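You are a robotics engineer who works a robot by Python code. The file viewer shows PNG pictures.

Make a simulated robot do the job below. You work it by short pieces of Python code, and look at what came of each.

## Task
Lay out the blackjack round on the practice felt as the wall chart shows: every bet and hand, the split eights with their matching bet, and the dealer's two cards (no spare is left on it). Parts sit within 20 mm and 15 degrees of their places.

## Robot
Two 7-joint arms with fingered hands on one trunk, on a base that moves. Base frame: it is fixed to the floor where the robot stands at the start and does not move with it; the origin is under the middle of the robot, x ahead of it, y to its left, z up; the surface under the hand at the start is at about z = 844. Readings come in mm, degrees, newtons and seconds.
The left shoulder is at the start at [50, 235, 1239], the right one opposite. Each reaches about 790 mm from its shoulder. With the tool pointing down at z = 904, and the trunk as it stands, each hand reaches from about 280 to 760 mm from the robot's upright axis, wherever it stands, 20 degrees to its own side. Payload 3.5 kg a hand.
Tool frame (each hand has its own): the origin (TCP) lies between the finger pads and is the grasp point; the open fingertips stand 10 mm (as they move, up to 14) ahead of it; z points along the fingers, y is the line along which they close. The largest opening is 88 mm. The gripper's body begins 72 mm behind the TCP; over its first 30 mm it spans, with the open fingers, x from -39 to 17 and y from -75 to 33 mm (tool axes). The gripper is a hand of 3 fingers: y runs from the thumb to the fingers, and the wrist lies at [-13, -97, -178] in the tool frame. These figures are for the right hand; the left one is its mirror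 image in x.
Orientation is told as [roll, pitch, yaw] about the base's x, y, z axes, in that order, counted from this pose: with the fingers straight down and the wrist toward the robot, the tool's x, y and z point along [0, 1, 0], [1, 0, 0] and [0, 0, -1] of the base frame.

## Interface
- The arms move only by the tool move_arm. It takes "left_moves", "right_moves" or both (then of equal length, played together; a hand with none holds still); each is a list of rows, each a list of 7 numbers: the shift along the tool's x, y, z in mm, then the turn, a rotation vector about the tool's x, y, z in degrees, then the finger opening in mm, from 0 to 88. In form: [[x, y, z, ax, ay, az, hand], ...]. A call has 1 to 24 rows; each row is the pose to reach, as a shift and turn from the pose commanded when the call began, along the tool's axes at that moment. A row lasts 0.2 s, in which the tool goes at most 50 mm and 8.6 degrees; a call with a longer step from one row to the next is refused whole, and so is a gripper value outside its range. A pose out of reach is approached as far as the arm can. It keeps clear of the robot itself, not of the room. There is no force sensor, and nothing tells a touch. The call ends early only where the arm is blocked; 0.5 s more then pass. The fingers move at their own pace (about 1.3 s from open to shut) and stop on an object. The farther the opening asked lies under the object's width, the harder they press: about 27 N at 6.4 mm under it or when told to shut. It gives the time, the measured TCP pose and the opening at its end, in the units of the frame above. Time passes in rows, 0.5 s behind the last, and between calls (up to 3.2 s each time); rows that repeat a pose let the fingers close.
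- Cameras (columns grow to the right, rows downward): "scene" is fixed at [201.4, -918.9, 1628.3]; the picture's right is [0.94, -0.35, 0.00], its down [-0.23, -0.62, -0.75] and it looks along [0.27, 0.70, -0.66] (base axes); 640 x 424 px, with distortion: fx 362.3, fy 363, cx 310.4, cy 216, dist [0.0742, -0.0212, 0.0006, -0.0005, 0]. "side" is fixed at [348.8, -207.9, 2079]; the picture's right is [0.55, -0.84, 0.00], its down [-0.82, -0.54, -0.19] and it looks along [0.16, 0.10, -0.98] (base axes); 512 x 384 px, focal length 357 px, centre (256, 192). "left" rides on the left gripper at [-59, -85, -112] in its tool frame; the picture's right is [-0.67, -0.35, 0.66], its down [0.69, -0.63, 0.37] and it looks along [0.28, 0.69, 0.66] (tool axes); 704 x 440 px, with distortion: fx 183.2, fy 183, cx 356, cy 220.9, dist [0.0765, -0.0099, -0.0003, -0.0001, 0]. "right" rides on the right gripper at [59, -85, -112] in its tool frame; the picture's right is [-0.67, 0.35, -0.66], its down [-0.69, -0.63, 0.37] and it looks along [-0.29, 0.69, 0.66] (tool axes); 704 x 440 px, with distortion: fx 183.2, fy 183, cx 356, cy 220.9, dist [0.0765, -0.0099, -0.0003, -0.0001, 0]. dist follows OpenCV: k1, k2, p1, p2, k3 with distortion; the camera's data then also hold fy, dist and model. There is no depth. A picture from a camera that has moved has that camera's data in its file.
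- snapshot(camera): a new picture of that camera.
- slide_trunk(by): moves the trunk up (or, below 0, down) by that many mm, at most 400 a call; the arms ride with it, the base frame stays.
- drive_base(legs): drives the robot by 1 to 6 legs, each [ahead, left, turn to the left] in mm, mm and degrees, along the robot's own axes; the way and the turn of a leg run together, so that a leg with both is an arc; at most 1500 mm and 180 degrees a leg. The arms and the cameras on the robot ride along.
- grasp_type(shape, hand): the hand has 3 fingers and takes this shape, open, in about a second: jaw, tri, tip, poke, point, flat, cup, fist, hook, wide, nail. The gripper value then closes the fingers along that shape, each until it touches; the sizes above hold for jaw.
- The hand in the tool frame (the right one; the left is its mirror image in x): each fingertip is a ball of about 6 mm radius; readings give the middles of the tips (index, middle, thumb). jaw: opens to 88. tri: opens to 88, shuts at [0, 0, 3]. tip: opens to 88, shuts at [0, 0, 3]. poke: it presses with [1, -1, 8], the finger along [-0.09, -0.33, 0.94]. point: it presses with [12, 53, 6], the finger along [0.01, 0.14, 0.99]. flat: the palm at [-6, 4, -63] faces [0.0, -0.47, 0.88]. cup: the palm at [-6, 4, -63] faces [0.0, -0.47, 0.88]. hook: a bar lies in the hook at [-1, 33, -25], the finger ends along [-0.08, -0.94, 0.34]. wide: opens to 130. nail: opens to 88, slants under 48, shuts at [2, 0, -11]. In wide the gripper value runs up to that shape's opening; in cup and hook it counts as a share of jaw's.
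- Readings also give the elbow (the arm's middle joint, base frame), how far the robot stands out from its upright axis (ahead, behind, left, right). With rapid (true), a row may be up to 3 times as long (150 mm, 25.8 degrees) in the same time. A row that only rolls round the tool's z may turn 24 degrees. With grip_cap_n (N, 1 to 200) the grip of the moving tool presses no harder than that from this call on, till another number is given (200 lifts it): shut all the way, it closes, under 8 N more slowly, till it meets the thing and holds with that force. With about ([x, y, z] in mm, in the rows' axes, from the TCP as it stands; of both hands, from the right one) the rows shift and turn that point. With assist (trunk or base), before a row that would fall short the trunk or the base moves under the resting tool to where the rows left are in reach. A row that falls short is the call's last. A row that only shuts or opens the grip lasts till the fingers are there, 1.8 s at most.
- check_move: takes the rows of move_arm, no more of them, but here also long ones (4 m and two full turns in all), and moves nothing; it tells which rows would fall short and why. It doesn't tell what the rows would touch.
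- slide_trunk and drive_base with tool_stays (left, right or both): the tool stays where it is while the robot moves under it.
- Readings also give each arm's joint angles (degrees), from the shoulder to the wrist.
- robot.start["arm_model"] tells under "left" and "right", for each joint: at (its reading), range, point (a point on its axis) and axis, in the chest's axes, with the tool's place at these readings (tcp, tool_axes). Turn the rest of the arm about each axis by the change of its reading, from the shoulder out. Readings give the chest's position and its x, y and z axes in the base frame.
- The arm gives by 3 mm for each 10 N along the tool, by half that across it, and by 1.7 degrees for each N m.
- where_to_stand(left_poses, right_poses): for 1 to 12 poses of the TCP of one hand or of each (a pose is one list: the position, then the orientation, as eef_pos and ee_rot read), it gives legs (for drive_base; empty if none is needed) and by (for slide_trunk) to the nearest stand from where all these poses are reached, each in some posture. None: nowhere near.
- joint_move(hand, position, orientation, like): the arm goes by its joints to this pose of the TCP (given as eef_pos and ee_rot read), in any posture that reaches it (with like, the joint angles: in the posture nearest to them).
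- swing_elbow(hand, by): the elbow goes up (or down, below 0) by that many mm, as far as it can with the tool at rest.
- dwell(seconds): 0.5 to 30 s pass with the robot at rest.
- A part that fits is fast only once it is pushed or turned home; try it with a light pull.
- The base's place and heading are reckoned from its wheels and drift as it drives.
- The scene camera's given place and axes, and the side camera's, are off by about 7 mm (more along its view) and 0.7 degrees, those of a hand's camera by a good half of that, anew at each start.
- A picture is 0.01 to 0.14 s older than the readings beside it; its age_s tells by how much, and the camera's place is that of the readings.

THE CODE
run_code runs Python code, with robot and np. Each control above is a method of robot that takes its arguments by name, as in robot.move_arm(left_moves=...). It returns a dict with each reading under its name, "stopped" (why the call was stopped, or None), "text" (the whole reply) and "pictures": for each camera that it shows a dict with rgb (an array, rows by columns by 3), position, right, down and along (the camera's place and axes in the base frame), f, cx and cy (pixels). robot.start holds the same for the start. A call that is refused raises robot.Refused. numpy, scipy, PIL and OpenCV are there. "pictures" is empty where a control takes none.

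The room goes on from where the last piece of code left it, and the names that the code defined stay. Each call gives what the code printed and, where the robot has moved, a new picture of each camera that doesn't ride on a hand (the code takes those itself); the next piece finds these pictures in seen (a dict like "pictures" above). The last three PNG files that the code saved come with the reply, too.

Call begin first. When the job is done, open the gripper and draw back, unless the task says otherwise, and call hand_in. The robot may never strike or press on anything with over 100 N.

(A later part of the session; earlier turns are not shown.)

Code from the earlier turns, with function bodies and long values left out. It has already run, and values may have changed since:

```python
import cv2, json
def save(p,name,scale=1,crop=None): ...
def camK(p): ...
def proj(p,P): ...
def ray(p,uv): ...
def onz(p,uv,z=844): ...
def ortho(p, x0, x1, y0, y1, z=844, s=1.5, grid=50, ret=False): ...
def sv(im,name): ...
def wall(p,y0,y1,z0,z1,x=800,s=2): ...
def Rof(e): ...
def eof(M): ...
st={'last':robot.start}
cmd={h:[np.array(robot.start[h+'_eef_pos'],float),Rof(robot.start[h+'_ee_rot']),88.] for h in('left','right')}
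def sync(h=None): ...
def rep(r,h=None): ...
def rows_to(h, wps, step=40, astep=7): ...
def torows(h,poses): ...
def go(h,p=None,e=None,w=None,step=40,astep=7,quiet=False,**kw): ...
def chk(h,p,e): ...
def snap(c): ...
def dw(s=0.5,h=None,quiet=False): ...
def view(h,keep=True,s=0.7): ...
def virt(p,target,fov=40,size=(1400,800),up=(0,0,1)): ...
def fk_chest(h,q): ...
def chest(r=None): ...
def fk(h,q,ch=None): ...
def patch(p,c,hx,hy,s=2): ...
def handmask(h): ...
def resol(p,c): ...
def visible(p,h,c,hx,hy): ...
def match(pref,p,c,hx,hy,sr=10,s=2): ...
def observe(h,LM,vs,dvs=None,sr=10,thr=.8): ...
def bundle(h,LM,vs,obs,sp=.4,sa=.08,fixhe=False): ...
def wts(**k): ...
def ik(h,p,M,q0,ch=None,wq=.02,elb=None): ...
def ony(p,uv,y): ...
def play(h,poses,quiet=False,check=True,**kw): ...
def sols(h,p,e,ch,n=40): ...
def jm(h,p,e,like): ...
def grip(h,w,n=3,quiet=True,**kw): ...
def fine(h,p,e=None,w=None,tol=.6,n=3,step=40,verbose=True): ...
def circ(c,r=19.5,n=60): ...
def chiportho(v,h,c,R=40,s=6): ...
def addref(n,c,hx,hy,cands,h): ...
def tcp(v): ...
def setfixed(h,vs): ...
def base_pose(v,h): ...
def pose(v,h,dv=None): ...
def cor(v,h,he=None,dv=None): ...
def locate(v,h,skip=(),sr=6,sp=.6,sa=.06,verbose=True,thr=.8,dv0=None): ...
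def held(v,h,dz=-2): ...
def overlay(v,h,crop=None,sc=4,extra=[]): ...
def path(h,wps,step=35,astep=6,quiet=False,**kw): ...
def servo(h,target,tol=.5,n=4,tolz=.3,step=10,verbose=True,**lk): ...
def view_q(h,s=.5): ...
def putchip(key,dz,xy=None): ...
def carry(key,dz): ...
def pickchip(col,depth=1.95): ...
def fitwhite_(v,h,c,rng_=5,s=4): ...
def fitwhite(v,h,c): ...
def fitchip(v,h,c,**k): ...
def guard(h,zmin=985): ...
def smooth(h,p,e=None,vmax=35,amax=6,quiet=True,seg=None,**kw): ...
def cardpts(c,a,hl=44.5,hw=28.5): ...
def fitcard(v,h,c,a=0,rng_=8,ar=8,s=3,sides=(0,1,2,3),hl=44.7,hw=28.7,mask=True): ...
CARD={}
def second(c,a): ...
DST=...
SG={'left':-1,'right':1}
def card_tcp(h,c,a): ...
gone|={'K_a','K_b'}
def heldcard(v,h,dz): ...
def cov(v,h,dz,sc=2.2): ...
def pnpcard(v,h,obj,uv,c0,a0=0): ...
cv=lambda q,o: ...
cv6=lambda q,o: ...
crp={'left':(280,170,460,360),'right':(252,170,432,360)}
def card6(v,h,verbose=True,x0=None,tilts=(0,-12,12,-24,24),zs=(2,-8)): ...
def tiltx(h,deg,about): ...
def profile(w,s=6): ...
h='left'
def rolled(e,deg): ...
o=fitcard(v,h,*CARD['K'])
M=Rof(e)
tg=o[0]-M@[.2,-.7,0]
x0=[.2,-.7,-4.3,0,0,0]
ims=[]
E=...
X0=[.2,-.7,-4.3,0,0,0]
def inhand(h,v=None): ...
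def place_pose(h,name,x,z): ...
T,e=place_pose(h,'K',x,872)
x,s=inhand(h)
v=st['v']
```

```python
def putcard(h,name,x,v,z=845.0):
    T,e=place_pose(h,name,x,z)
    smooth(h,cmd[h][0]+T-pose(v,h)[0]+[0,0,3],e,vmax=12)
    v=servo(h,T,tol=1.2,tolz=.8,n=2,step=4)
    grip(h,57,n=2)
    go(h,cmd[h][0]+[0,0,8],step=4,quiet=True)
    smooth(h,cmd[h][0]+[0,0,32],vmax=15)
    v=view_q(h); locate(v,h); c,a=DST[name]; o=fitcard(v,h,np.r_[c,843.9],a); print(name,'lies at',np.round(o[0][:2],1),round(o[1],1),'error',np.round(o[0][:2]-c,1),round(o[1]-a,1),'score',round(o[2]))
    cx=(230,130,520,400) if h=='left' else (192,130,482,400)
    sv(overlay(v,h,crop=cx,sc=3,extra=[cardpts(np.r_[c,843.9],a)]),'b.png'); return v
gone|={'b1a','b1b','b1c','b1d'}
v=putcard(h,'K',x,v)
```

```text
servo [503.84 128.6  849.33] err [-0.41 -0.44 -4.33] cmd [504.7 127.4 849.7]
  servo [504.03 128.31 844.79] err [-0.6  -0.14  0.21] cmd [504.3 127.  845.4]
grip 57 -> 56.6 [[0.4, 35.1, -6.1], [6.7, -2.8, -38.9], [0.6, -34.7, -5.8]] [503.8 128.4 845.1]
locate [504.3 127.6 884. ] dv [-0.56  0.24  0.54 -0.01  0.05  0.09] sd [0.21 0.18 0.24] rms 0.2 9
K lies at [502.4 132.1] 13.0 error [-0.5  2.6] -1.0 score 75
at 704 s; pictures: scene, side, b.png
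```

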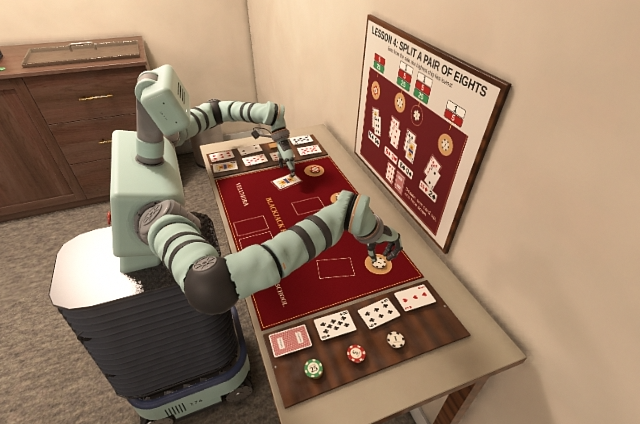

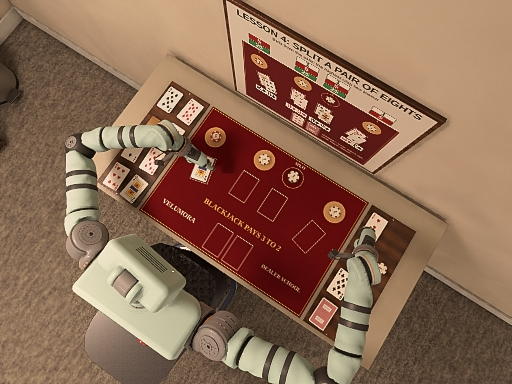

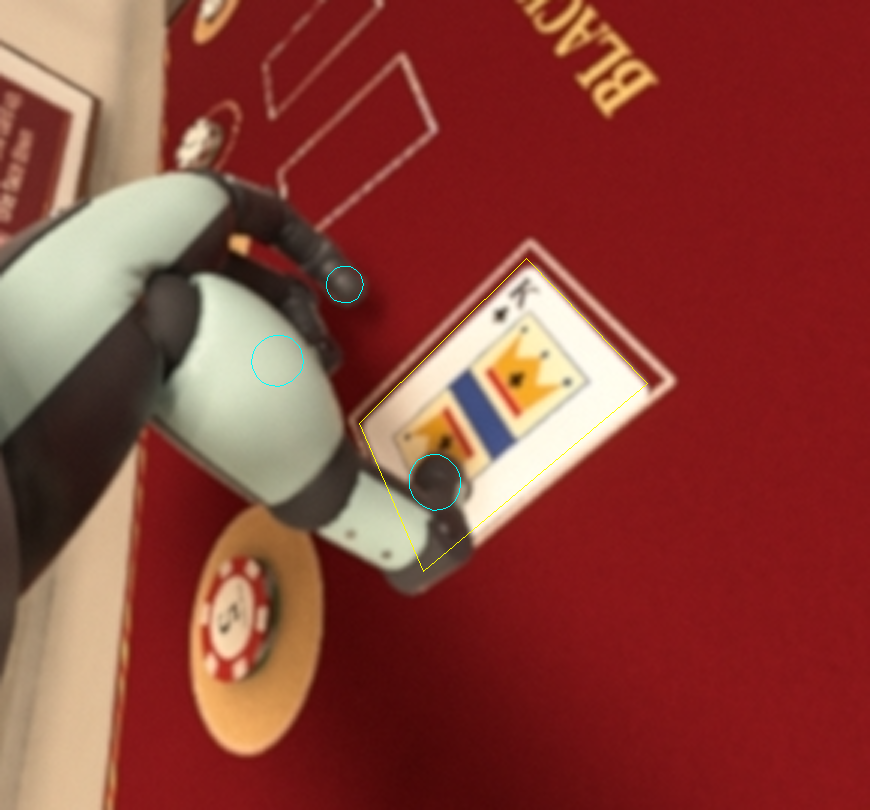

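```python
ZC={'left':855.3,'right':855.0}
LMK={'8d':['8d_a','8d_b'],'10d':['10d_a','10d_b'],'Q':['Q_a','Q_b'],'2s':['2s_a','2s_b'],'6h':['6h_a','6h_b'],'8c':['8c_a','8c_b'],'6c':['6c','6ca','6cb'],'3h':['3h','3hb'],'back':['back1','back2']}
def pickcard(h,name,dyaw=0):
    c,a=CARD[name]; e=[0,0,a+dyaw+90*SG[h]]; M=Rof(e); off=np.array([-.2*SG[h],-.5,0])
    smooth(h,np.r_[(c-M@off)[:2],890],e,quiet=False)
    r=st['last']
    if abs(r[h+'_width']-56.5)>1.3: grip(h,64,n=2); grip(h,56.5,n=3)
    smooth(h,np.r_[(c-M@off)[:2],871],e,vmax=12)
    v=view_q(h); locate(v,h); o=fitcard(v,h,c,a); print('card',o,v['w'],v['tips'].tolist()); assert o[2]>30
    e=[0,0,o[1]+dyaw+90*SG[h]]; M=Rof(e); tg=o[0]-M@off; tg[2]=ZC[h]-4.3
    go(h,cmd[h][0]+tg+[0,0,7]-pose(v,h)[0],M,step=6,quiet=True)
    v=servo(h,tg+[0,0,7],tol=.5,tolz=1,n=3)
    gone.update(LMK[name])
    go(h,cmd[h][0]+tg-pose(v,h)[0],step=3.5,quiet=True)
    v=servo(h,tg,tol=.9,tolz=.5,n=2)
    x,s=inhand(h,v); ims=[overlay(v,h,crop=crp[h],sc=2.6,extra=[st['E']])]
    grip(h,47,n=2,grip_cap_n=3)
    x,s=inhand(h); ims.append(overlay(st['v'],h,crop=crp[h],sc=2.6,extra=[st['E']]))
    if abs(x[3])<6:
        go(h,cmd[h][0]+[0,0,6],step=2,check=False,quiet=True); dw(1.5,quiet=True)
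        x,s=inhand(h); ims.append(overlay(st['v'],h,crop=crp[h],sc=2.6,extra=[st['E']])); print(locate(st['v'],h,verbose=False))
    sv(np.hstack(ims),'a.png'); return x
x=pickcard('left','8d')
```

```text
left [426.2, 295.2, 888.2] [0.5, -0.3, -87.2] w 56.8 q [39.3, 98.5, -20.2, 116.0, 151.8, -78.1, -38.5] elbow [177.6, 529.1, 1073.9]
locate [428.5 293.7 868.7] dv [ 0.14 -0.45  0.02 -0.   -0.02  0.03] sd [0.08 0.09 0.11] rms 0.05 6
card (array([426.59339797, 293.71775572, 855.3       ]), np.float64(3.146577304213454), np.float64(74.00952911376953)) 56.8 [[-0.3, 36.2, -5.1], [6.7, -2.8, -38.9], [0.4, -34.7, -5.6]]
  servo [425.87 291.95 858.03] err [ 0.55  1.26 -0.03] cmd [424.5 292.4 860.3]
  servo [425.63 293.22 857.55] err [ 0.79 -0.01  0.45] cmd [425.  293.6 860.3]
  servo [426.39 294.29 858.23] err [ 0.03 -1.08 -0.23] cmd [425.7 293.6 860.7]
  servo [426.39 292.9  858.42] err [ 0.03  0.31 -0.42] cmd [425.7 292.7 860.5]
  servo [426.62 293.66 851.04] err [-0.2  -0.45 -0.04] cmd [425.7 293.  853.1]
t 713.1 card6 [-0.7  0.  -4.9  1.2 -0.3  0.2] score 67 finger edge [28.5 -4.3] thumb edge [-28.5  -5.5] w 56.8
grip 47 -> 53.4 [[-0.2, 30.5, -7.9], [6.9, -3.3, -43.9], [0.1, -32.7, -7.9]] [425.9 293.4 852.4]
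t 714.6 card6 [-0.2  0.1 -3.3  0.8  0.1  0.1] score 60 finger edge [28.6 -2.8] thumb edge [-28.4  -3.7] w 53.4
t 717.8 card6 [-0.9  0.2  0.6  0.8 -0.4 -0.3] score 63 finger edge [28.6  1. ] thumb edge [-28.3   0.2] w 46.1
[426.20641866 293.4125742  857.09393764]
at 718 s; pictures: scene, side, a.png
```

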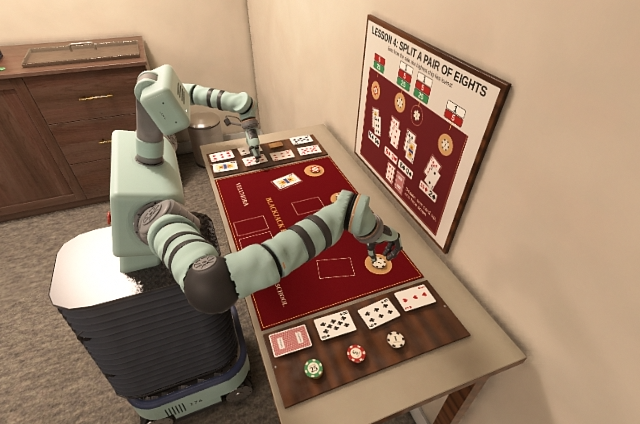

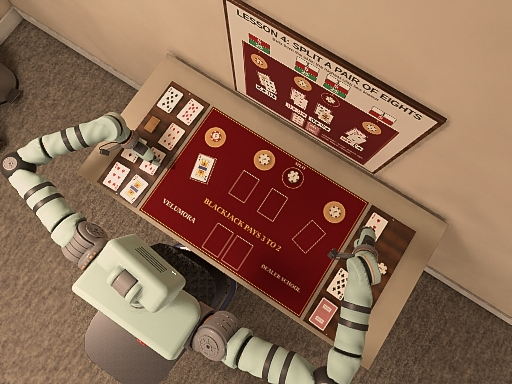

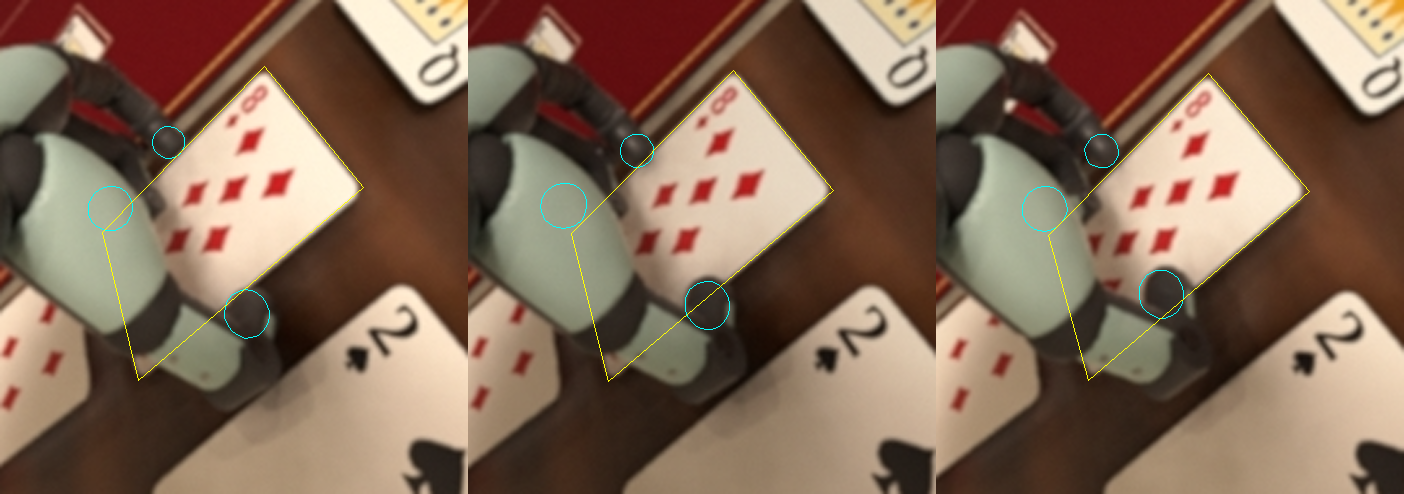

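```python
def halfgap(r,h): t=np.array(r[h+'_fingertips']); return (t[0,1]-t[2,1])/2
def pickcard(h,name,dyaw=0,again=False,depth=4.3,cap=6,wclose=47):
    c,a=CARD[name]; e=[0,0,a+dyaw+90*SG[h]]; M=Rof(e); off=np.array([-.2*SG[h],-.5,0])
    if again: go(h,cmd[h][0]*[1,1,0]+[0,0,872],step=6,quiet=True); grip(h,56.5,n=3)
    else: smooth(h,np.r_[(c-M@off)[:2],890],e,quiet=False)
    r=st['last']
    if not 33.4<halfgap(r,h)<35.8: grip(h,50,n=2); grip(h,56.5,n=3)
    smooth(h,np.r_[(c-M@off)[:2],871],e,vmax=12)
    v=view_q(h); locate(v,h); o=fitcard(v,h,c,a); print('card',o,v['w'],v['tips'].tolist()); assert o[2]>30
    CARD[name]=(o[0],o[1])
    e=[0,0,o[1]+dyaw+90*SG[h]]; M=Rof(e); tg=o[0]-M@off; tg[2]=ZC[h]-depth
    go(h,cmd[h][0]+tg+[0,0,7]-pose(v,h)[0],M,step=6,quiet=True)
    v=servo(h,tg+[0,0,7],tol=.6,tolz=1,n=3,verbose=False)
    gone.update(LMK[name])
    go(h,cmd[h][0]+tg-pose(v,h)[0],step=3.5,quiet=True)
    v=servo(h,tg,tol=.9,tolz=.5,n=2)
    x,s=inhand(h,v); ims=[overlay(v,h,crop=crp[h],sc=2.6,extra=[st['E']])]
    grip(h,wclose,n=3,grip_cap_n=cap)
    x,s=inhand(h); ims.append(overlay(st['v'],h,crop=crp[h],sc=2.6,extra=[st['E']])); hg=halfgap(st['last'],h); print('halfgap',hg,locate(st['v'],h,verbose=False))
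    if abs(x[3])<6 and hg<30.8:
        go(h,cmd[h][0]+[0,0,7],step=1.75,check=False,quiet=True); dw(1.5,quiet=True)
        x,s=inhand(h); ims.append(overlay(st['v'],h,crop=crp[h],sc=2.6,extra=[st['E']])); print('lifted',locate(st['v'],h,verbose=False),st['v']['tips'].tolist())
    sv(np.hstack(ims),'a.png'); return x
x=pickcard('left','8d',again=True)
```

```text
grip 56.5 -> 56.8 [[-0.1, 33.8, -6.6], [6.7, -3.1, -39.6], [-0.5, -34.6, -5.9]] [425.9 294.4 869.7]
locate [427.5 293.1 868.4] dv [-0.05  0.22 -0.14 -0.01 -0.01 -0.01] sd [0.12 0.17 0.25] rms 0.04 4
card (array([426.09724485, 292.398171  , 855.3       ]), np.float64(3.726467177862544), np.float64(67.700439453125)) 56.8 [[-0.1, 33.8, -6.6], [6.7, -3.1, -39.6], [-0.5, -34.6, -5.9]]
  servo [426.21 290.92 850.55] err [-0.27  0.97  0.45] cmd [425.4 291.2 853.1]
  servo [426.12 292.33 851.19] err [-0.19 -0.44 -0.19] cmd [425.1 292.2 853.5]
t 724.4 card6 [-0.6  0.3 -4.7  1.3 -0.1 -0.2] score 66 finger edge [28.8 -4. ] thumb edge [-28.2  -5.3] w 56.8
grip 47 -> 51.7 [[-1.0, 27.4, -6.3], [7.4, -3.1, -45.7], [-0.1, -29.5, -7.8]] [425.2 291.6 854. ]
t 726.2 card6 [-0.5 -1.4 -4.3  0.5 -0.7 -0.3] score 60 finger edge [27.1 -4.1] thumb edge [-29.9  -4.6] w 50.1
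halfgap 28.049999999999997 [426.03223758 291.9854005  851.83561555]
t 729.4 card6 [-0.4 -1.3 -4.2  0.4 -1.2 -0.7] score 55 finger edge [27.2 -4. ] thumb edge [-29.8  -4.5] w 50.1
lifted [425.71494209 292.27894499 858.15801413] [[0.3, 27.7, -8.9], [6.9, -1.7, -49.2], [0.3, -28.4, -8.7]]
at 729 s; pictures: scene, side, a.png
```

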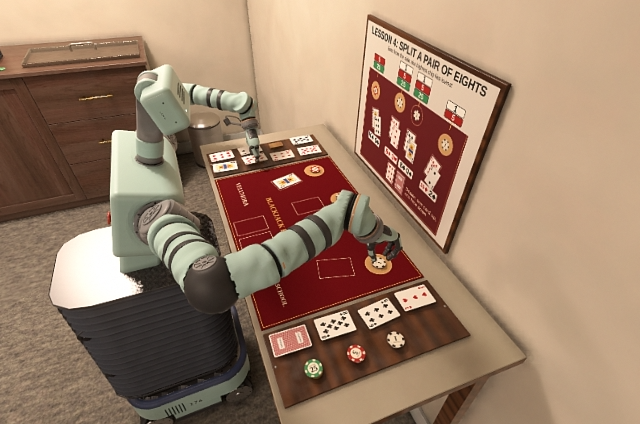

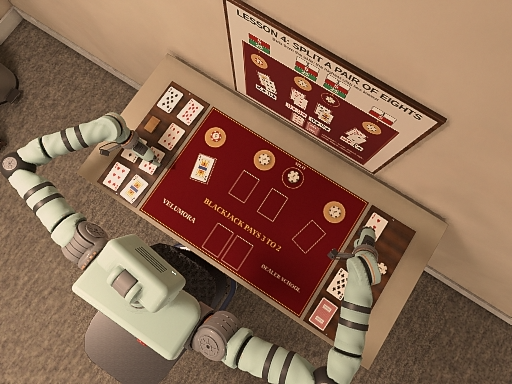

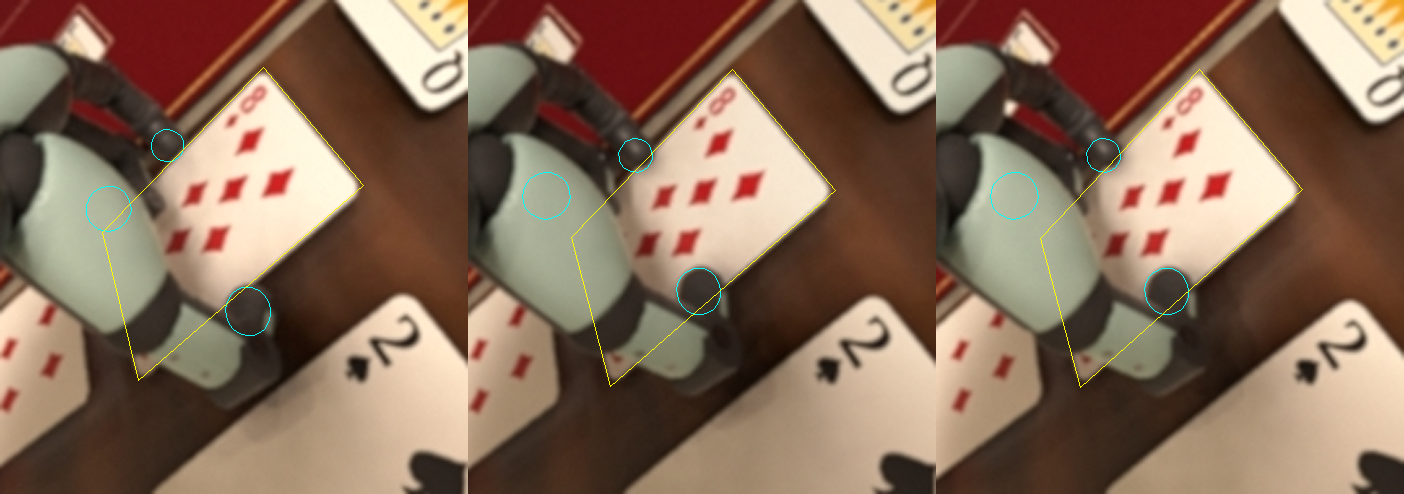

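```python
def carrycard(h,name,vias=(),z=880):
    smooth(h,cmd[h][0]*[1,1,0]+[0,0,z],vmax=10); x,s=inhand(h)
    def ok(x,s): assert s>30 and x[2]<-1.5 and abs(x[3])<8 and abs(x[4])<14,'card not held right'
    ok(x,s)
    for p,e in vias:
        smooth(h,p,e,vmax=25,quiet=False); x,s=inhand(h); ok(x,s)
    T,e=place_pose(h,name,x,868)
    smooth(h,T,e,vmax=25,quiet=False); x,s=inhand(h); ok(x,s); v=st['v']; locate(v,h)
    return x,v
h='left'
x,v=carrycard(h,'8d',[([520,230,880],[0,0,-88])])
gone|={'bxa','bxb','bxc','bxd'}
v=putcard(h,'8d',x,v)
```

```text
t 730.7 card6 [ 0.2 -0.4 -2.9 -1.   0.7 -0.9] score 57 finger edge [28.1 -3.4] thumb edge [-28.9  -2.4] w 50.1
left [519.6, 230.4, 879.0] [0.0, -0.2, -88.1] w 50.0 q [65.2, 72.8, -35.4, 99.9, 139.8, -91.8, -22.4] elbow [286.1, 485.5, 1004.2]
t 733.1 card6 [ 0.6 -1.1 -2.5 -0.4 -0.8 -1.6] score 48 finger edge [27.4 -2.7] thumb edge [-29.6  -2.3] w 50.0
  elbow raised [402.3, 314.6, 979.7] -> [404.2, 322.9, 1017.4]
left [526.7, -28.1, 868.0] [0.6, -0.2, -91.5] w 46.8 q [93.1, 42.0, -63.4, 91.8, 120.2, -72.4, -6.2] elbow [404.2, 322.9, 1017.4]
t 738.9 card6 [-2.   2.6 -1.8  0.6  3.  -3.3] score 21 finger edge [31.1 -1.5] thumb edge [-25.9  -2. ] w 47.6
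Traceback (most recent call last):
  File "code89", line 12, in <module>
    x,v=carrycard(h,'8d',[([520,230,880],[0,0,-88])])
        ~~~~~~~~~^^^^^^^^^^^^^^^^^^^^^^^^^^^^^^^^^^^^
  File "code89", line 9, in carrycard
    smooth(h,T,e,vmax=25,quiet=False); x,s=inhand(h); ok(x,s); v=st['v']; locate(v,h)
                                                      ~~^^^^^
  File "code89", line 4, in ok
    def ok(x,s): assert s>30 and x[2]<-1.5 and abs(x[3])<8 and abs(x[4])<14,'card not held right'
                        ^^^^^^^^^^^^^^^^^^^^^^^^^^^^^^^^^^^^^^^^^^^^^^^^^^^
AssertionError: card not held right
at 739 s; pictures: scene, side
```

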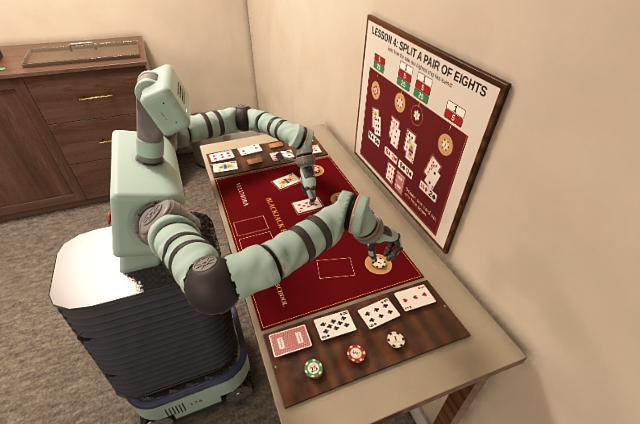

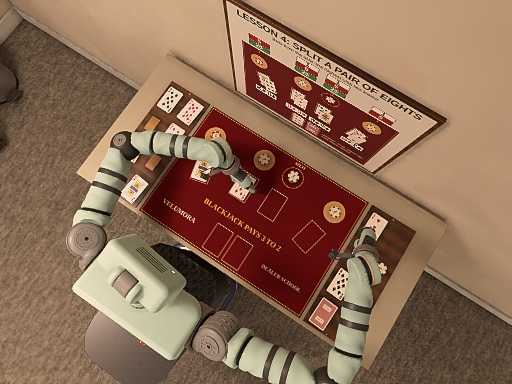

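```python
v0=st['v']
smooth(h,cmd[h][0]+[0,0,25],vmax=15)
v=view_q(h); locate(v,h); c,a=DST['8d']; o=fitcard(v,h,np.r_[c,843.9],a,rng_=14,ar=14); print(o)
sv(np.hstack([overlay(q,h,crop=(230,130,520,400),sc=2.5,extra=[cardpts(np.r_[c,843.9],a)]) for q in (v0,v)]),'b.png')
```

```text
locate [527.  -28.8 893.2] dv [-0.52 -0.1   0.4  -0.08  0.08  0.1 ] sd [0.22 0.22 0.34] rms 0.16 9
(array([521.63056087, -24.005142  , 843.9       ]), np.float64(-0.025405906943858914), np.float64(81.01344299316406))
at 740 s; pictures: scene, side, b.png
```

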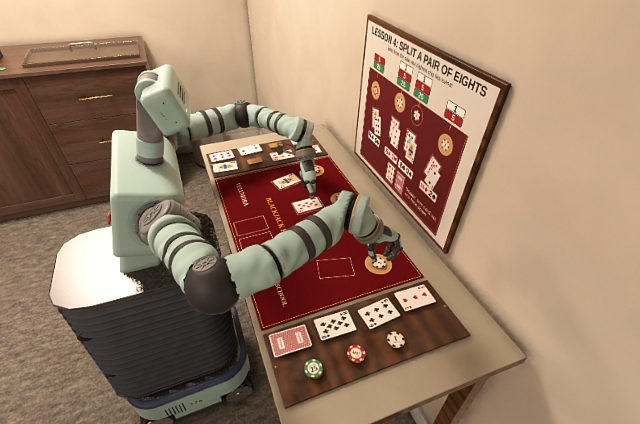

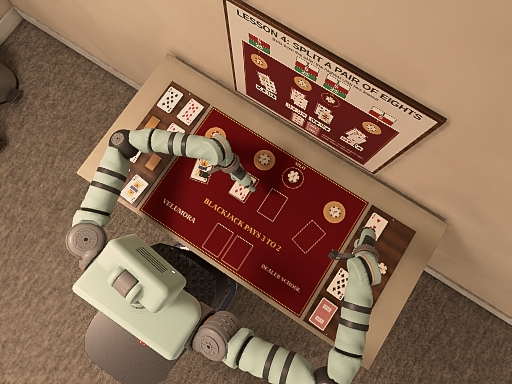

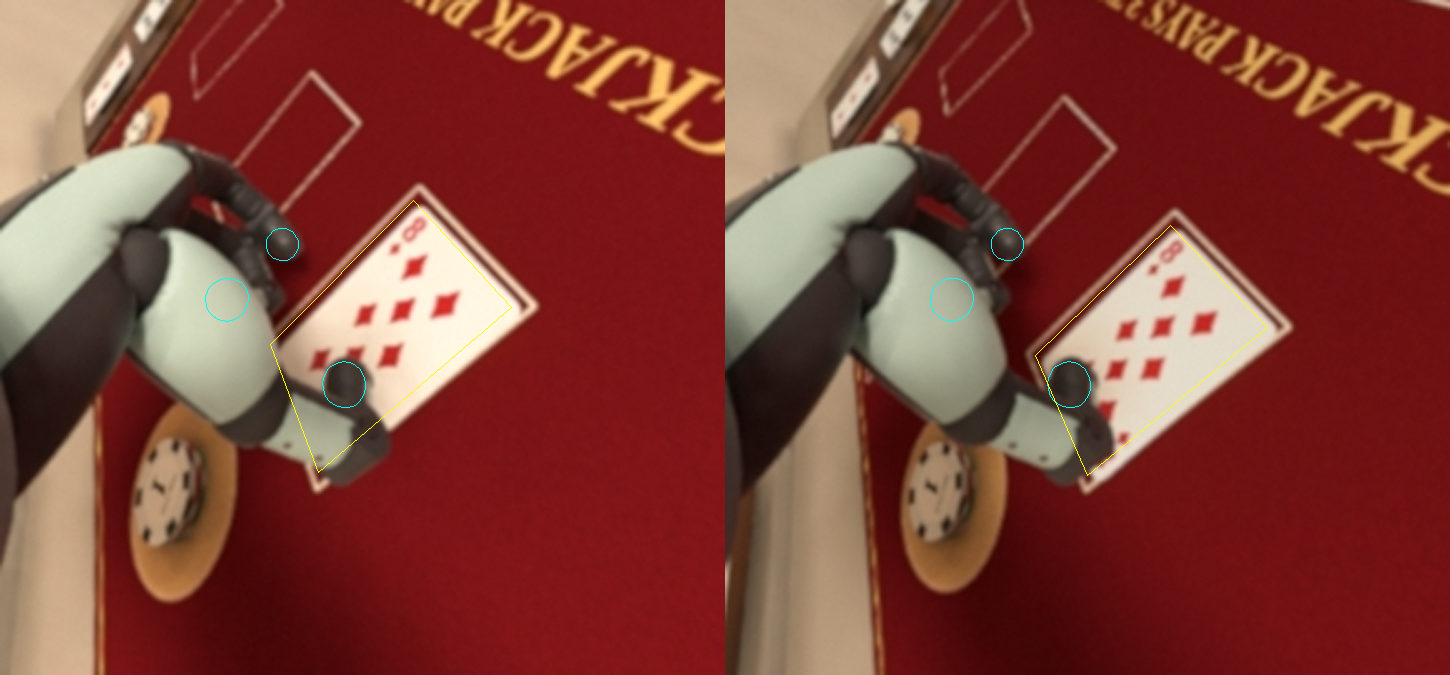

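```python
o=fitcard(v,h,[527,-24,843.9],0,rng_=2,ar=2); print(o)
smooth('left',[540,260,940],[0,0,-80],quiet=False)
h='right'; print(st['last']['right_joint angles'],st['last']['right_elbow'])
r=robot.grasp_type(shape='nail',hand='right'); st['last']=r; cmd['right'][2]=88
grip(h,56.5,n=3,grip_cap_n=6)
for p,e in [([425,-481,890],[0,0,88]),([540,-489,851],[0,0,95]),([313,-481,851],[0,0,88]),([528,-148,845],[0,0,90])]:
    print(p)
    for m,q,el in sols('right',p,e,chest(),14)[:6]: print('  ',round(m),np.round(q),np.round(el))
    print(chk('right',p,e).split('\n')[0])
```

```text
(array([526.44573785, -23.95943425, 843.9       ]), np.float64(0.19200410880084304), np.float64(75.85012817382812))
left [538.7, 259.8, 939.6] [0.2, -0.2, -80.3] w 47.6 q [81.1, 82.4, -50.1, 95.2, 148.4, -87.5, -23.2] elbow [278.3, 489.0, 1070.6]
[140.4, 104.5, -117.7, 100.9, 112.6, -66.2, 41.2] [178.6, -509.4, 1152.8]
grip 56.5 -> 57.1 [[0.2, 33.7, -6.0], [-8.4, -2.9, -40.1], [-0.8, -35.0, -5.7]] [ 559.6 -429.6  989.7]
[425, -481, 890]
   41 [ 16. 106. -10.  83. -68. 102.  51.] [ 154. -528. 1103.]
   30 [-15. 117.   9.  81. -51.  95.  44.] [ 167. -509. 1146.]
   27 [-39. 113.  37.  79. -59.  98.  47.] [ 161. -516. 1130.]
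   20 [127.  39. 127.  85.  18. 130. -40.] [ 386. -313. 1168.]
   12 [-17. 135. -12.  81. -23.  91.  26.] [ 209. -460. 1201.]
   8 [117.  33. 116.  86.   9. 156. -65.] [ 408. -296. 1116.]
every row is in reach
[540, -489, 851]
   43 [ 88.  80. -86.  45. -76. 117.  28.] [ 297. -477. 1066.]
   34 [  71.   75.  -46.   44. -107.  130.   27.] [ 293. -480. 1024.]
   27 [  67.   72.  -32.   44. -121.  137.   24.] [ 295. -478. 1008.]
   27 [ 104.   78. -120.   45.  -53.  111.   23.] [ 309. -463. 1096.]
   16 [108.  43. 131.  44.  24. 144. -30.] [ 394. -356. 1078.]
   1 [ 103.   39.  118.   45.  -10. -163.  -80.] [ 399. -348. 1054.]
every row is in reach
[313, -481, 851]
   17 [137.  51. 130. 104.  19. 101. -39.] [ 345. -357. 1211.]
   16 [ 117.  131. -119.  105.  -74.   95.   48.] [  51. -521. 1104.]
   9 [   7.  138.  -48.  104. -154.  -77. -120.] [ 158. -457. 1231.]
   9 [   9.  137.  -49.  104. -155.  -77. -119.] [ 154. -459. 1229.]
   6 [-60.  90.  59. 101. -71.  94.  51.] [  48. -532. 1100.]
   3 [ -33.   82.   47.  102.  161. -109.  -56.] [  38. -537. 1033.]
every row is in reach
[528, -148, 845]
   45 [  66.   57.  -35.   99. -109.   94.  110.] [ 332. -429.  951.]
   44 [ 99.  71. -86. 100. -69.  59. 110.] [ 338. -438. 1087.]
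   16 [ 130.   64. -131.   99.  -26.   43.   86.] [ 346. -385. 1181.]
   5 [129. -18. 128.  99.  56. 135. -13.] [ 351.  -39. 1087.]
   1 [ 139.   56. -146.   99. -161.  -43.  -90.] [ 349. -347. 1212.]
   1 [121. -22. 117. 100.  51. 151. -23.] [ 348.  -33. 1050.]
every row is in reach
at 748 s; pictures: scene, side
```

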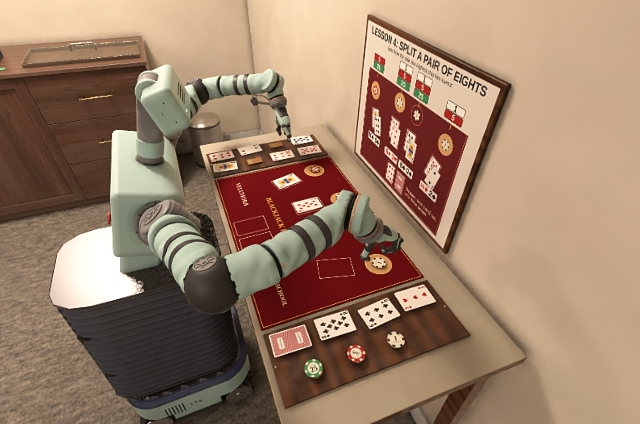

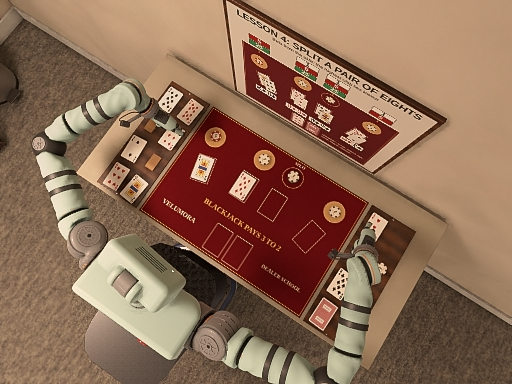

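```python
smooth('right',[500,-430,1020])
q,er=ik('right',np.array([480,-440,1000.]),Rof([0,0,88]),np.array([90,85,-85,70,-70,110,50.]),wq=.01); print(np.round(q),er,np.round(fk('right',q)[2][3]))
r=jm('right',[480,-440,1000],[0,0,88],q)
smooth('right',[440,-475,920],[0,0,88],quiet=False)
print(chk('right',[528,-148,860],[0,0,90]).split('\n')[0])
```

```text
[101. 101. -78.  77. -78. 117.  57.] 0.000711143423466556 [ 207. -509. 1131.]
right pos [480.4, -439.8, 1000.7] rot [0.1, -0.1, 88.0] w 57.0 t 752.5 
[98.4, 100.7, -73.7, 76.9, -78.7, 117.9, 57.8] [200.7, -512.0, 1129.1]
right [440.4, -474.5, 918.4] [0.1, -0.1, 88.0] w 57.0 q [86.0, 108.4, -78.6, 84.1, -67.4, 103.7, 51.2] elbow [165.6, -525.1, 1124.7]
every row is in reach
at 754 s; pictures: scene, side
```

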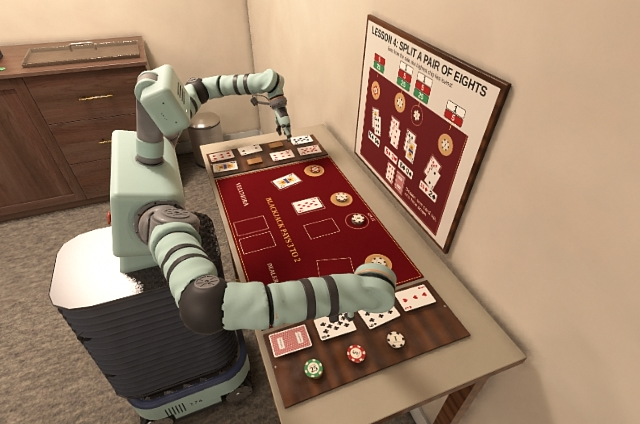

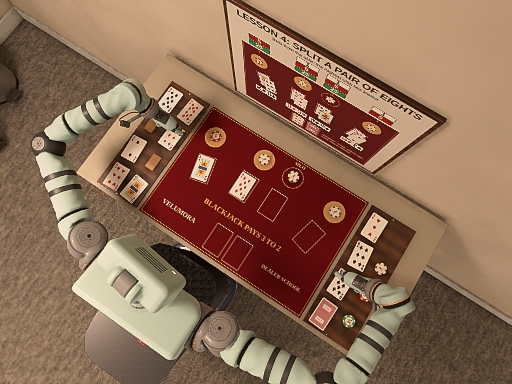

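```python
def cardpatch(v,h):
    # fixed tool-frame top view of the held card, for creep checks
    T,M=pose(v,h); p=cor(v,h); s=3; sg=SG[h]
    X,Y=np.meshgrid(sg*np.arange(2,42,1/s),np.arange(-20,24,1/s)); P=T+np.stack([X,Y,np.full_like(X,-3.5)],-1)@M.T
    uv=proj(p,P).astype(np.float32); return cv2.remap(v['rgb'][...,1].astype(np.float32),uv[...,0],uv[...,1],cv2.INTER_CUBIC)
def creep(v,h,ref):
    a=cardpatch(v,h); Wm=np.eye(2,3,dtype=np.float32)
    try: cc,Wm=cv2.findTransformECC(ref,a,Wm,cv2.MOTION_AFFINE,(3,100,1e-5),None,5)
    except Exception as ex: print('creep: no match'); return None
    pts=np.array([[0,66,1],[120,66,1],[30,0,1],[30,130,1.]]); d=(pts@Wm.T-pts[:,:2])/3
    print('  t',v['t'],'creep mm (centre, end, thumb side, finger side)',np.round(d,2).tolist(),'cc',round(cc,3),'w',v['w'],v['tips'][[0,2]].tolist()); return d
def pickcard(h,name,dyaw=0,again=False,depth=4.3,cap=6,wclose=47,hold=3):
    c,a=CARD[name]; e=[0,0,a+dyaw+90*SG[h]]; M=Rof(e); off=np.array([-.2*SG[h],-.5,0])
    if again: go(h,cmd[h][0]*[1,1,0]+[0,0,872],step=6,quiet=True); grip(h,56.5,n=3)
    else: smooth(h,np.r_[(c-M@off)[:2],890],e,quiet=False)
    r=st['last']
    if not 33.4<halfgap(r,h)<35.8: grip(h,50,n=2); grip(h,56.5,n=3)
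    smooth(h,np.r_[(c-M@off)[:2],871],e,vmax=12)
    v=view_q(h); locate(v,h,**LK); o=fitcard(v,h,c,a); print('card',o,v['w'],v['tips'].tolist()); assert o[2]>30
    CARD[name]=(o[0],o[1])
    e=[0,0,o[1]+dyaw+90*SG[h]]; M=Rof(e); tg=o[0]-M@off; tg[2]=ZC[h]-depth
    go(h,cmd[h][0]+tg+[0,0,7]-pose(v,h)[0],M,step=6,quiet=True)
    v=servo(h,tg+[0,0,7],tol=.6,tolz=1,n=3,verbose=False,**LK)
    go(h,cmd[h][0]+tg-pose(v,h)[0],step=3.5,quiet=True)
    v=servo(h,tg,tol=.9,tolz=.5,n=2,**LK)
    gone.update(LMK[name])
    x,s=inhand(h,v); ims=[overlay(v,h,crop=crp[h],sc=2.6,extra=[st['E']])]
    grip(h,wclose,n=3,grip_cap_n=cap)
    x,s=inhand(h); ims.append(overlay(st['v'],h,crop=crp[h],sc=2.6,extra=[st['E']])); hg=halfgap(st['last'],h); print('halfgap',hg,locate(st['v'],h,verbose=False,**LK))
    st['ref']=cardpatch(st['v'],h)
    if abs(x[3])<6 and hg<30.8:
        go(h,cmd[h][0]+[0,0,6],step=1.5,check=False,quiet=True,grip_cap_n=hold)
        x,s=inhand(h); ims.append(overlay(st['v'],h,crop=crp[h],sc=2.6,extra=[st['E']])); print('lifted',locate(st['v'],h,verbose=False,**LK)); creep(st['v'],h,st['ref'])
    sv(np.hstack(ims),'a.png'); return x
LK={}
h='right'; x=pickcard(h,'8c')
```

```text
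right [425.5, -482.1, 888.3] [0.0, -0.1, 88.0] w 57.0 q [82.1, 110.2, -81.0, 86.8, -63.4, 98.0, 49.2] elbow [155.5, -520.4, 1127.3]
locate [ 425.5 -482.   870. ] dv [ 0.05  0.82  0.34  0.07 -0.01 -0.05] sd [0.09 0.08 0.09] rms 0.12 8
card (array([ 425.12265723, -481.32892835,  855.        ]), np.float64(-2.2099703315519936), np.float64(88.49041748046875)) 57.0 [[0.2, 33.7, -6.0], [-8.4, -2.9, -40.1], [-0.8, -35.0, -5.7]]
  servo [ 424.17 -480.52  850.39] err [ 0.78 -0.3   0.31] cmd [ 424.  -479.2  852. ]
t 758.8 card6 [-0.6  0.3 -4.8  1.4 -0.3  0.9] score 65 finger edge [28.8 -4.1] thumb edge [-28.2  -5.5] w 57.0
grip 47 -> 50.5 [[-0.1, 29.4, -8.9], [-7.6, -3.1, -46.1], [0.1, -30.5, -9.8]] [ 423.  -481.4  851. ]
t 760.6 card6 [-0.8 -1.1 -3.8  0.4 -0.1  1.1] score 61 finger edge [27.4 -3.6] thumb edge [-29.6  -4. ] w 50.3
halfgap 29.95 [ 423.92600037 -480.06195923  851.32228442]
t 762.2 card6 [-1.2  0.1 -2.8 -1.8  1.2  0.7] score 55 finger edge [28.6 -3.6] thumb edge [-28.4  -1.9] w 49.0
lifted [ 424.23151493 -480.68639281  856.74328597]
  t 762.2 creep mm (centre, end, thumb side, finger side) [[-0.6, 0.8], [-0.48, 1.21], [-0.57, 0.45], [-0.57, 1.35]] cc 0.995 w 49.0 [[0.5, 28.0, -11.1], [0.1, -30.5, -9.8]]
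at 762 s; pictures: scene, side, a.png
```

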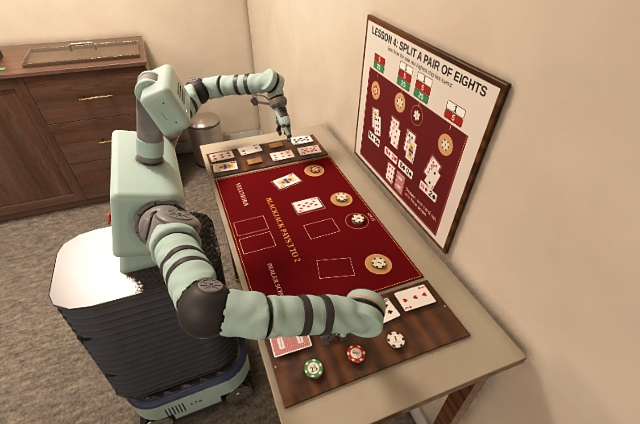

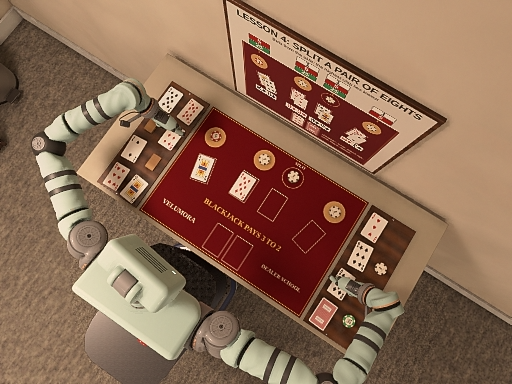

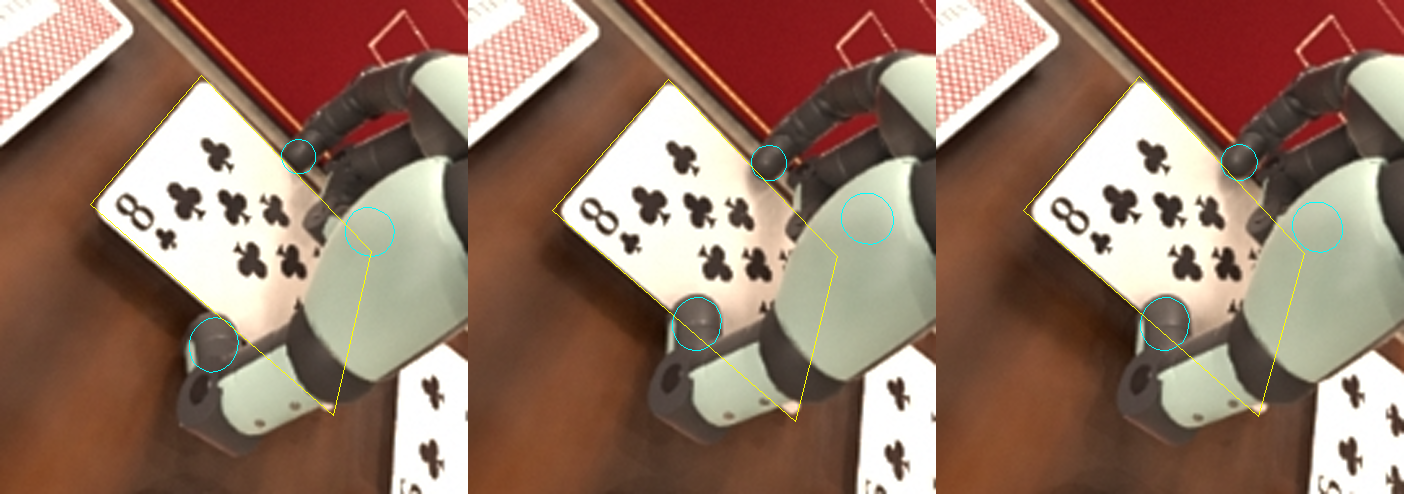

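```python
ref=cardpatch(st['v'],h)
v=view_q(h,4); creep(v,h,ref)
p0,M,w=cmd[h]; p0=p0.copy()
for rep_ in range(3):
    play(h,[(p0+d,M,w) for d in ([0,6,0],[0,-6,0],[0,6,0],[0,-6,0],[0,0,0],[8,0,0],[-8,0,0],[8,0,0],[-8,0,0],[0,0,0],[0,0,5],[0,0,0])],check=False,quiet=True)
    v=view_q(h); creep(v,h,ref)
x,s=inhand(h,v)
```

```text
t 766.2 creep mm (centre, end, thumb side, finger side) [[0.01, -0.01], [-0.04, -0.08], [0.01, -0.01], [-0.01, -0.04]] cc 0.998 w 49.0 [[0.5, 28.0, -11.1], [0.1, -30.5, -9.8]]
  t 769.5 creep mm (centre, end, thumb side, finger side) [[-0.06, -0.12], [-0.2, 0.23], [-0.07, -0.13], [-0.12, 0.05]] cc 0.993 w 49.0 [[0.5, 28.0, -11.1], [0.1, -30.5, -9.8]]
  t 772.9 creep mm (centre, end, thumb side, finger side) [[-0.08, -0.17], [-0.23, 0.31], [-0.11, -0.16], [-0.13, 0.06]] cc 0.991 w 49.0 [[0.5, 28.0, -11.1], [0.1, -30.5, -9.8]]
  t 776.2 creep mm (centre, end, thumb side, finger side) [[-0.09, -0.21], [-0.32, 0.38], [-0.12, -0.17], [-0.17, 0.05]] cc 0.991 w 49.0 [[0.5, 28.0, -11.1], [0.1, -30.5, -9.8]]
t 776.2 card6 [-0.7 -1.7 -5.1 -0.2  2.5  0.6] score 57 finger edge [26.8 -5.2] thumb edge [-30.2  -5. ] w 49.0
at 776 s; pictures: scene, side
```

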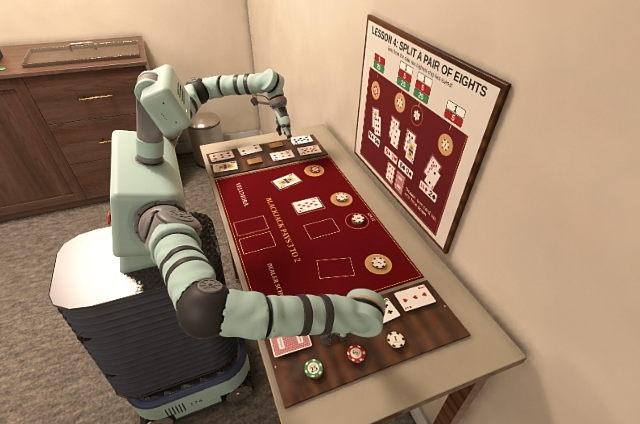

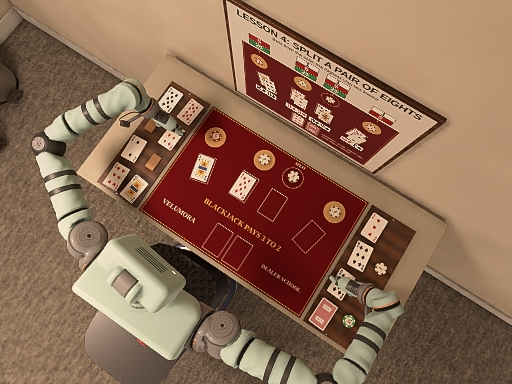

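```python
def guard(h,zmin=985):
    r=st['last']; e=r[h+'_elbow']; near=e[0]-r['robot x, y, heading'][0]>90
    if st.get('holding'):
        if near and e[2]<935: raise RuntimeError('elbow low '+str(e))
    elif e[2]<zmin and near:
        r=robot.swing_elbow(hand=h,by=float(zmin+40-e[2])); st['last']=r; print('  elbow raised',e,'->',r[h+'_elbow'])
def carrycard(h,name,vias=(),z=868,zend=856):
    st['holding']=True; ref=cardpatch(view_q(h),h)
    def ok():
        v=view_q(h); d=creep(v,h,ref); assert d is not None and np.abs(d[0]).max()<3,'card not held right'; return v
    smooth(h,cmd[h][0]*[1,1,0]+[0,0,z],vmax=10); v=ok()
    for p,e in vias:
        smooth(h,p,e,vmax=25,quiet=False); v=ok()
    x,s=inhand(h,v)
    T,e=place_pose(h,name,x,zend)
    smooth(h,T,e,vmax=25,quiet=False); v=ok(); x,s=inhand(h,v); locate(v,h,**LK)
    return x,v
def putcard(h,name,x,v,z=845.0):
    T,e=place_pose(h,name,x,z)
    smooth(h,cmd[h][0]+T-pose(v,h)[0]+[0,0,3],e,vmax=12)
    v=servo(h,T,tol=1.2,tolz=.8,n=2,step=4,**LK)
    grip(h,56.5,n=2); st['holding']=False
    go(h,cmd[h][0]+[0,0,8],step=4,quiet=True)
    smooth(h,cmd[h][0]+[0,0,32],vmax=15)
    v=view_q(h); locate(v,h,**LK); c,a=DST[name]; o=fitcard(v,h,np.r_[c,843.9],a,rng_=4,ar=6); print(name,'lies at',np.round(o[0][:2],1),round(o[1],1),'error',np.round(o[0][:2]-c,1),round(o[1]-a,1),'score',round(o[2]))
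    cx=(230,130,520,400) if h=='left' else (192,130,482,400)
    sv(overlay(v,h,crop=cx,sc=3,extra=[cardpts(np.r_[c,843.9],a)]),'b.png'); return v
gone|={'bxa','bxb','bxc','bxd'}
x,v=carrycard(h,'8c',[([470,-370,866],[0,0,90])])
v=putcard(h,'8c',x,v); gone|={'b2a','b2b','b2c','b2d'}
```

```text
t 777.9 creep mm (centre, end, thumb side, finger side) [[-0.02, -0.01], [0.03, 0.02], [-0.02, -0.01], [0.01, 0.01]] cc 0.999 w 49.0 [[0.5, 28.0, -11.1], [0.1, -30.5, -9.8]]
right [468.3, -370.5, 863.3] [-0.1, 0.1, 90.0] w 49.0 q [78.5, 100.2, -71.3, 97.8, -64.2, 82.8, 71.4] elbow [201.1, -519.7, 1100.5]
  t 780.5 creep mm (centre, end, thumb side, finger side) [[-0.07, -0.17], [-0.17, 0.35], [-0.04, -0.13], [-0.16, 0.04]] cc 0.99 w 49.0 [[0.5, 28.0, -11.1], [0.1, -30.5, -9.8]]
t 780.5 card6 [-0.3 -2.3 -6.   0.1  3.5  0.8] score 58 finger edge [26.2 -5.9] thumb edge [-30.8  -6.1] w 49.0
right [527.5, -146.1, 855.4] [0.2, 0.1, 90.4] w 47.1 q [89.2, 69.2, -71.4, 99.6, -79.5, 68.0, 112.0] elbow [331.1, -445.1, 1062.6]
  t 785.1 creep mm (centre, end, thumb side, finger side) [[32.67, 12.97], [15.43, 12.08], [62.44, 32.6], [-4.68, -6.5]] cc 0.428 w 47.1 [[-0.1, 29.2, -11.6], [-0.2, -29.3, -10.7]]
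Traceback (most recent call last):
  File "code95", line 30, in <module>
    x,v=carrycard(h,'8c',[([470,-370,866],[0,0,90])])
        ~~~~~~~~~^^^^^^^^^^^^^^^^^^^^^^^^^^^^^^^^^^^^
  File "code95", line 17, in carrycard
    smooth(h,T,e,vmax=25,quiet=False); v=ok(); x,s=inhand(h,v); locate(v,h,**LK)
                                         ~~^^
  File "code95", line 11, in ok
    v=view_q(h); d=creep(v,h,ref); assert d is not None and np.abs(d[0]).max()<3,'card not held right'; return v
                                          ^^^^^^^^^^^^^^^^^^^^^^^^^^^^^^^^^^^^^^
AssertionError: card not held right
at 785 s; pictures: scene, side
```

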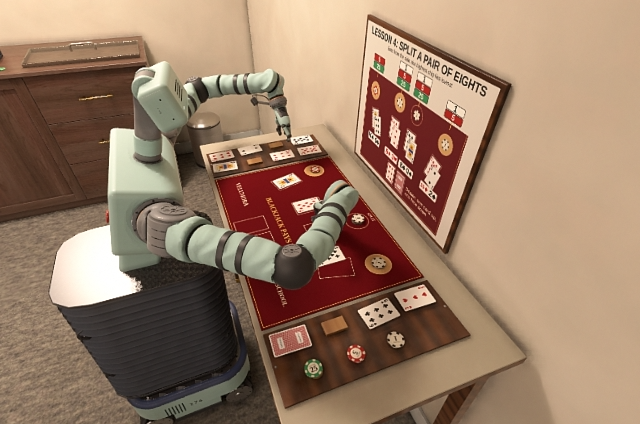

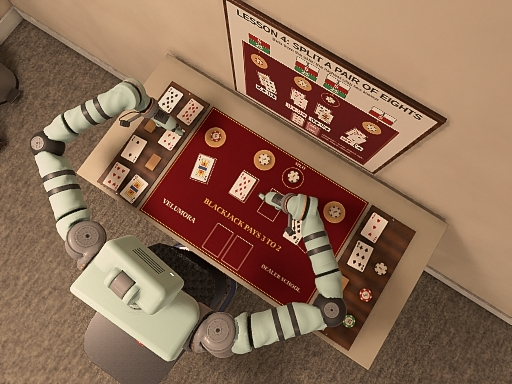

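```python
st['holding']=False
smooth(h,[520,-250,905],[0,0,90],quiet=False)
v=view_q(h); locate(v,h)
sv(ortho(cor(v,h),400,620,-380,-100,z=843.9,s=3.5),'a.png')
```

```text
right [520.4, -251.3, 904.5] [0.0, -0.2, 89.9] w 47.1 q [88.1, 83.7, -67.9, 97.4, -72.7, 80.5, 94.4] elbow [276.2, -485.0, 1092.5]
locate [ 520.4 -251.4  904.4] dv [ 0.29  0.05 -0.01 -0.02  0.    0.07] sd [0.1  0.1  0.23] rms 0.16 9
at 787 s; pictures: scene, side, a.png
```

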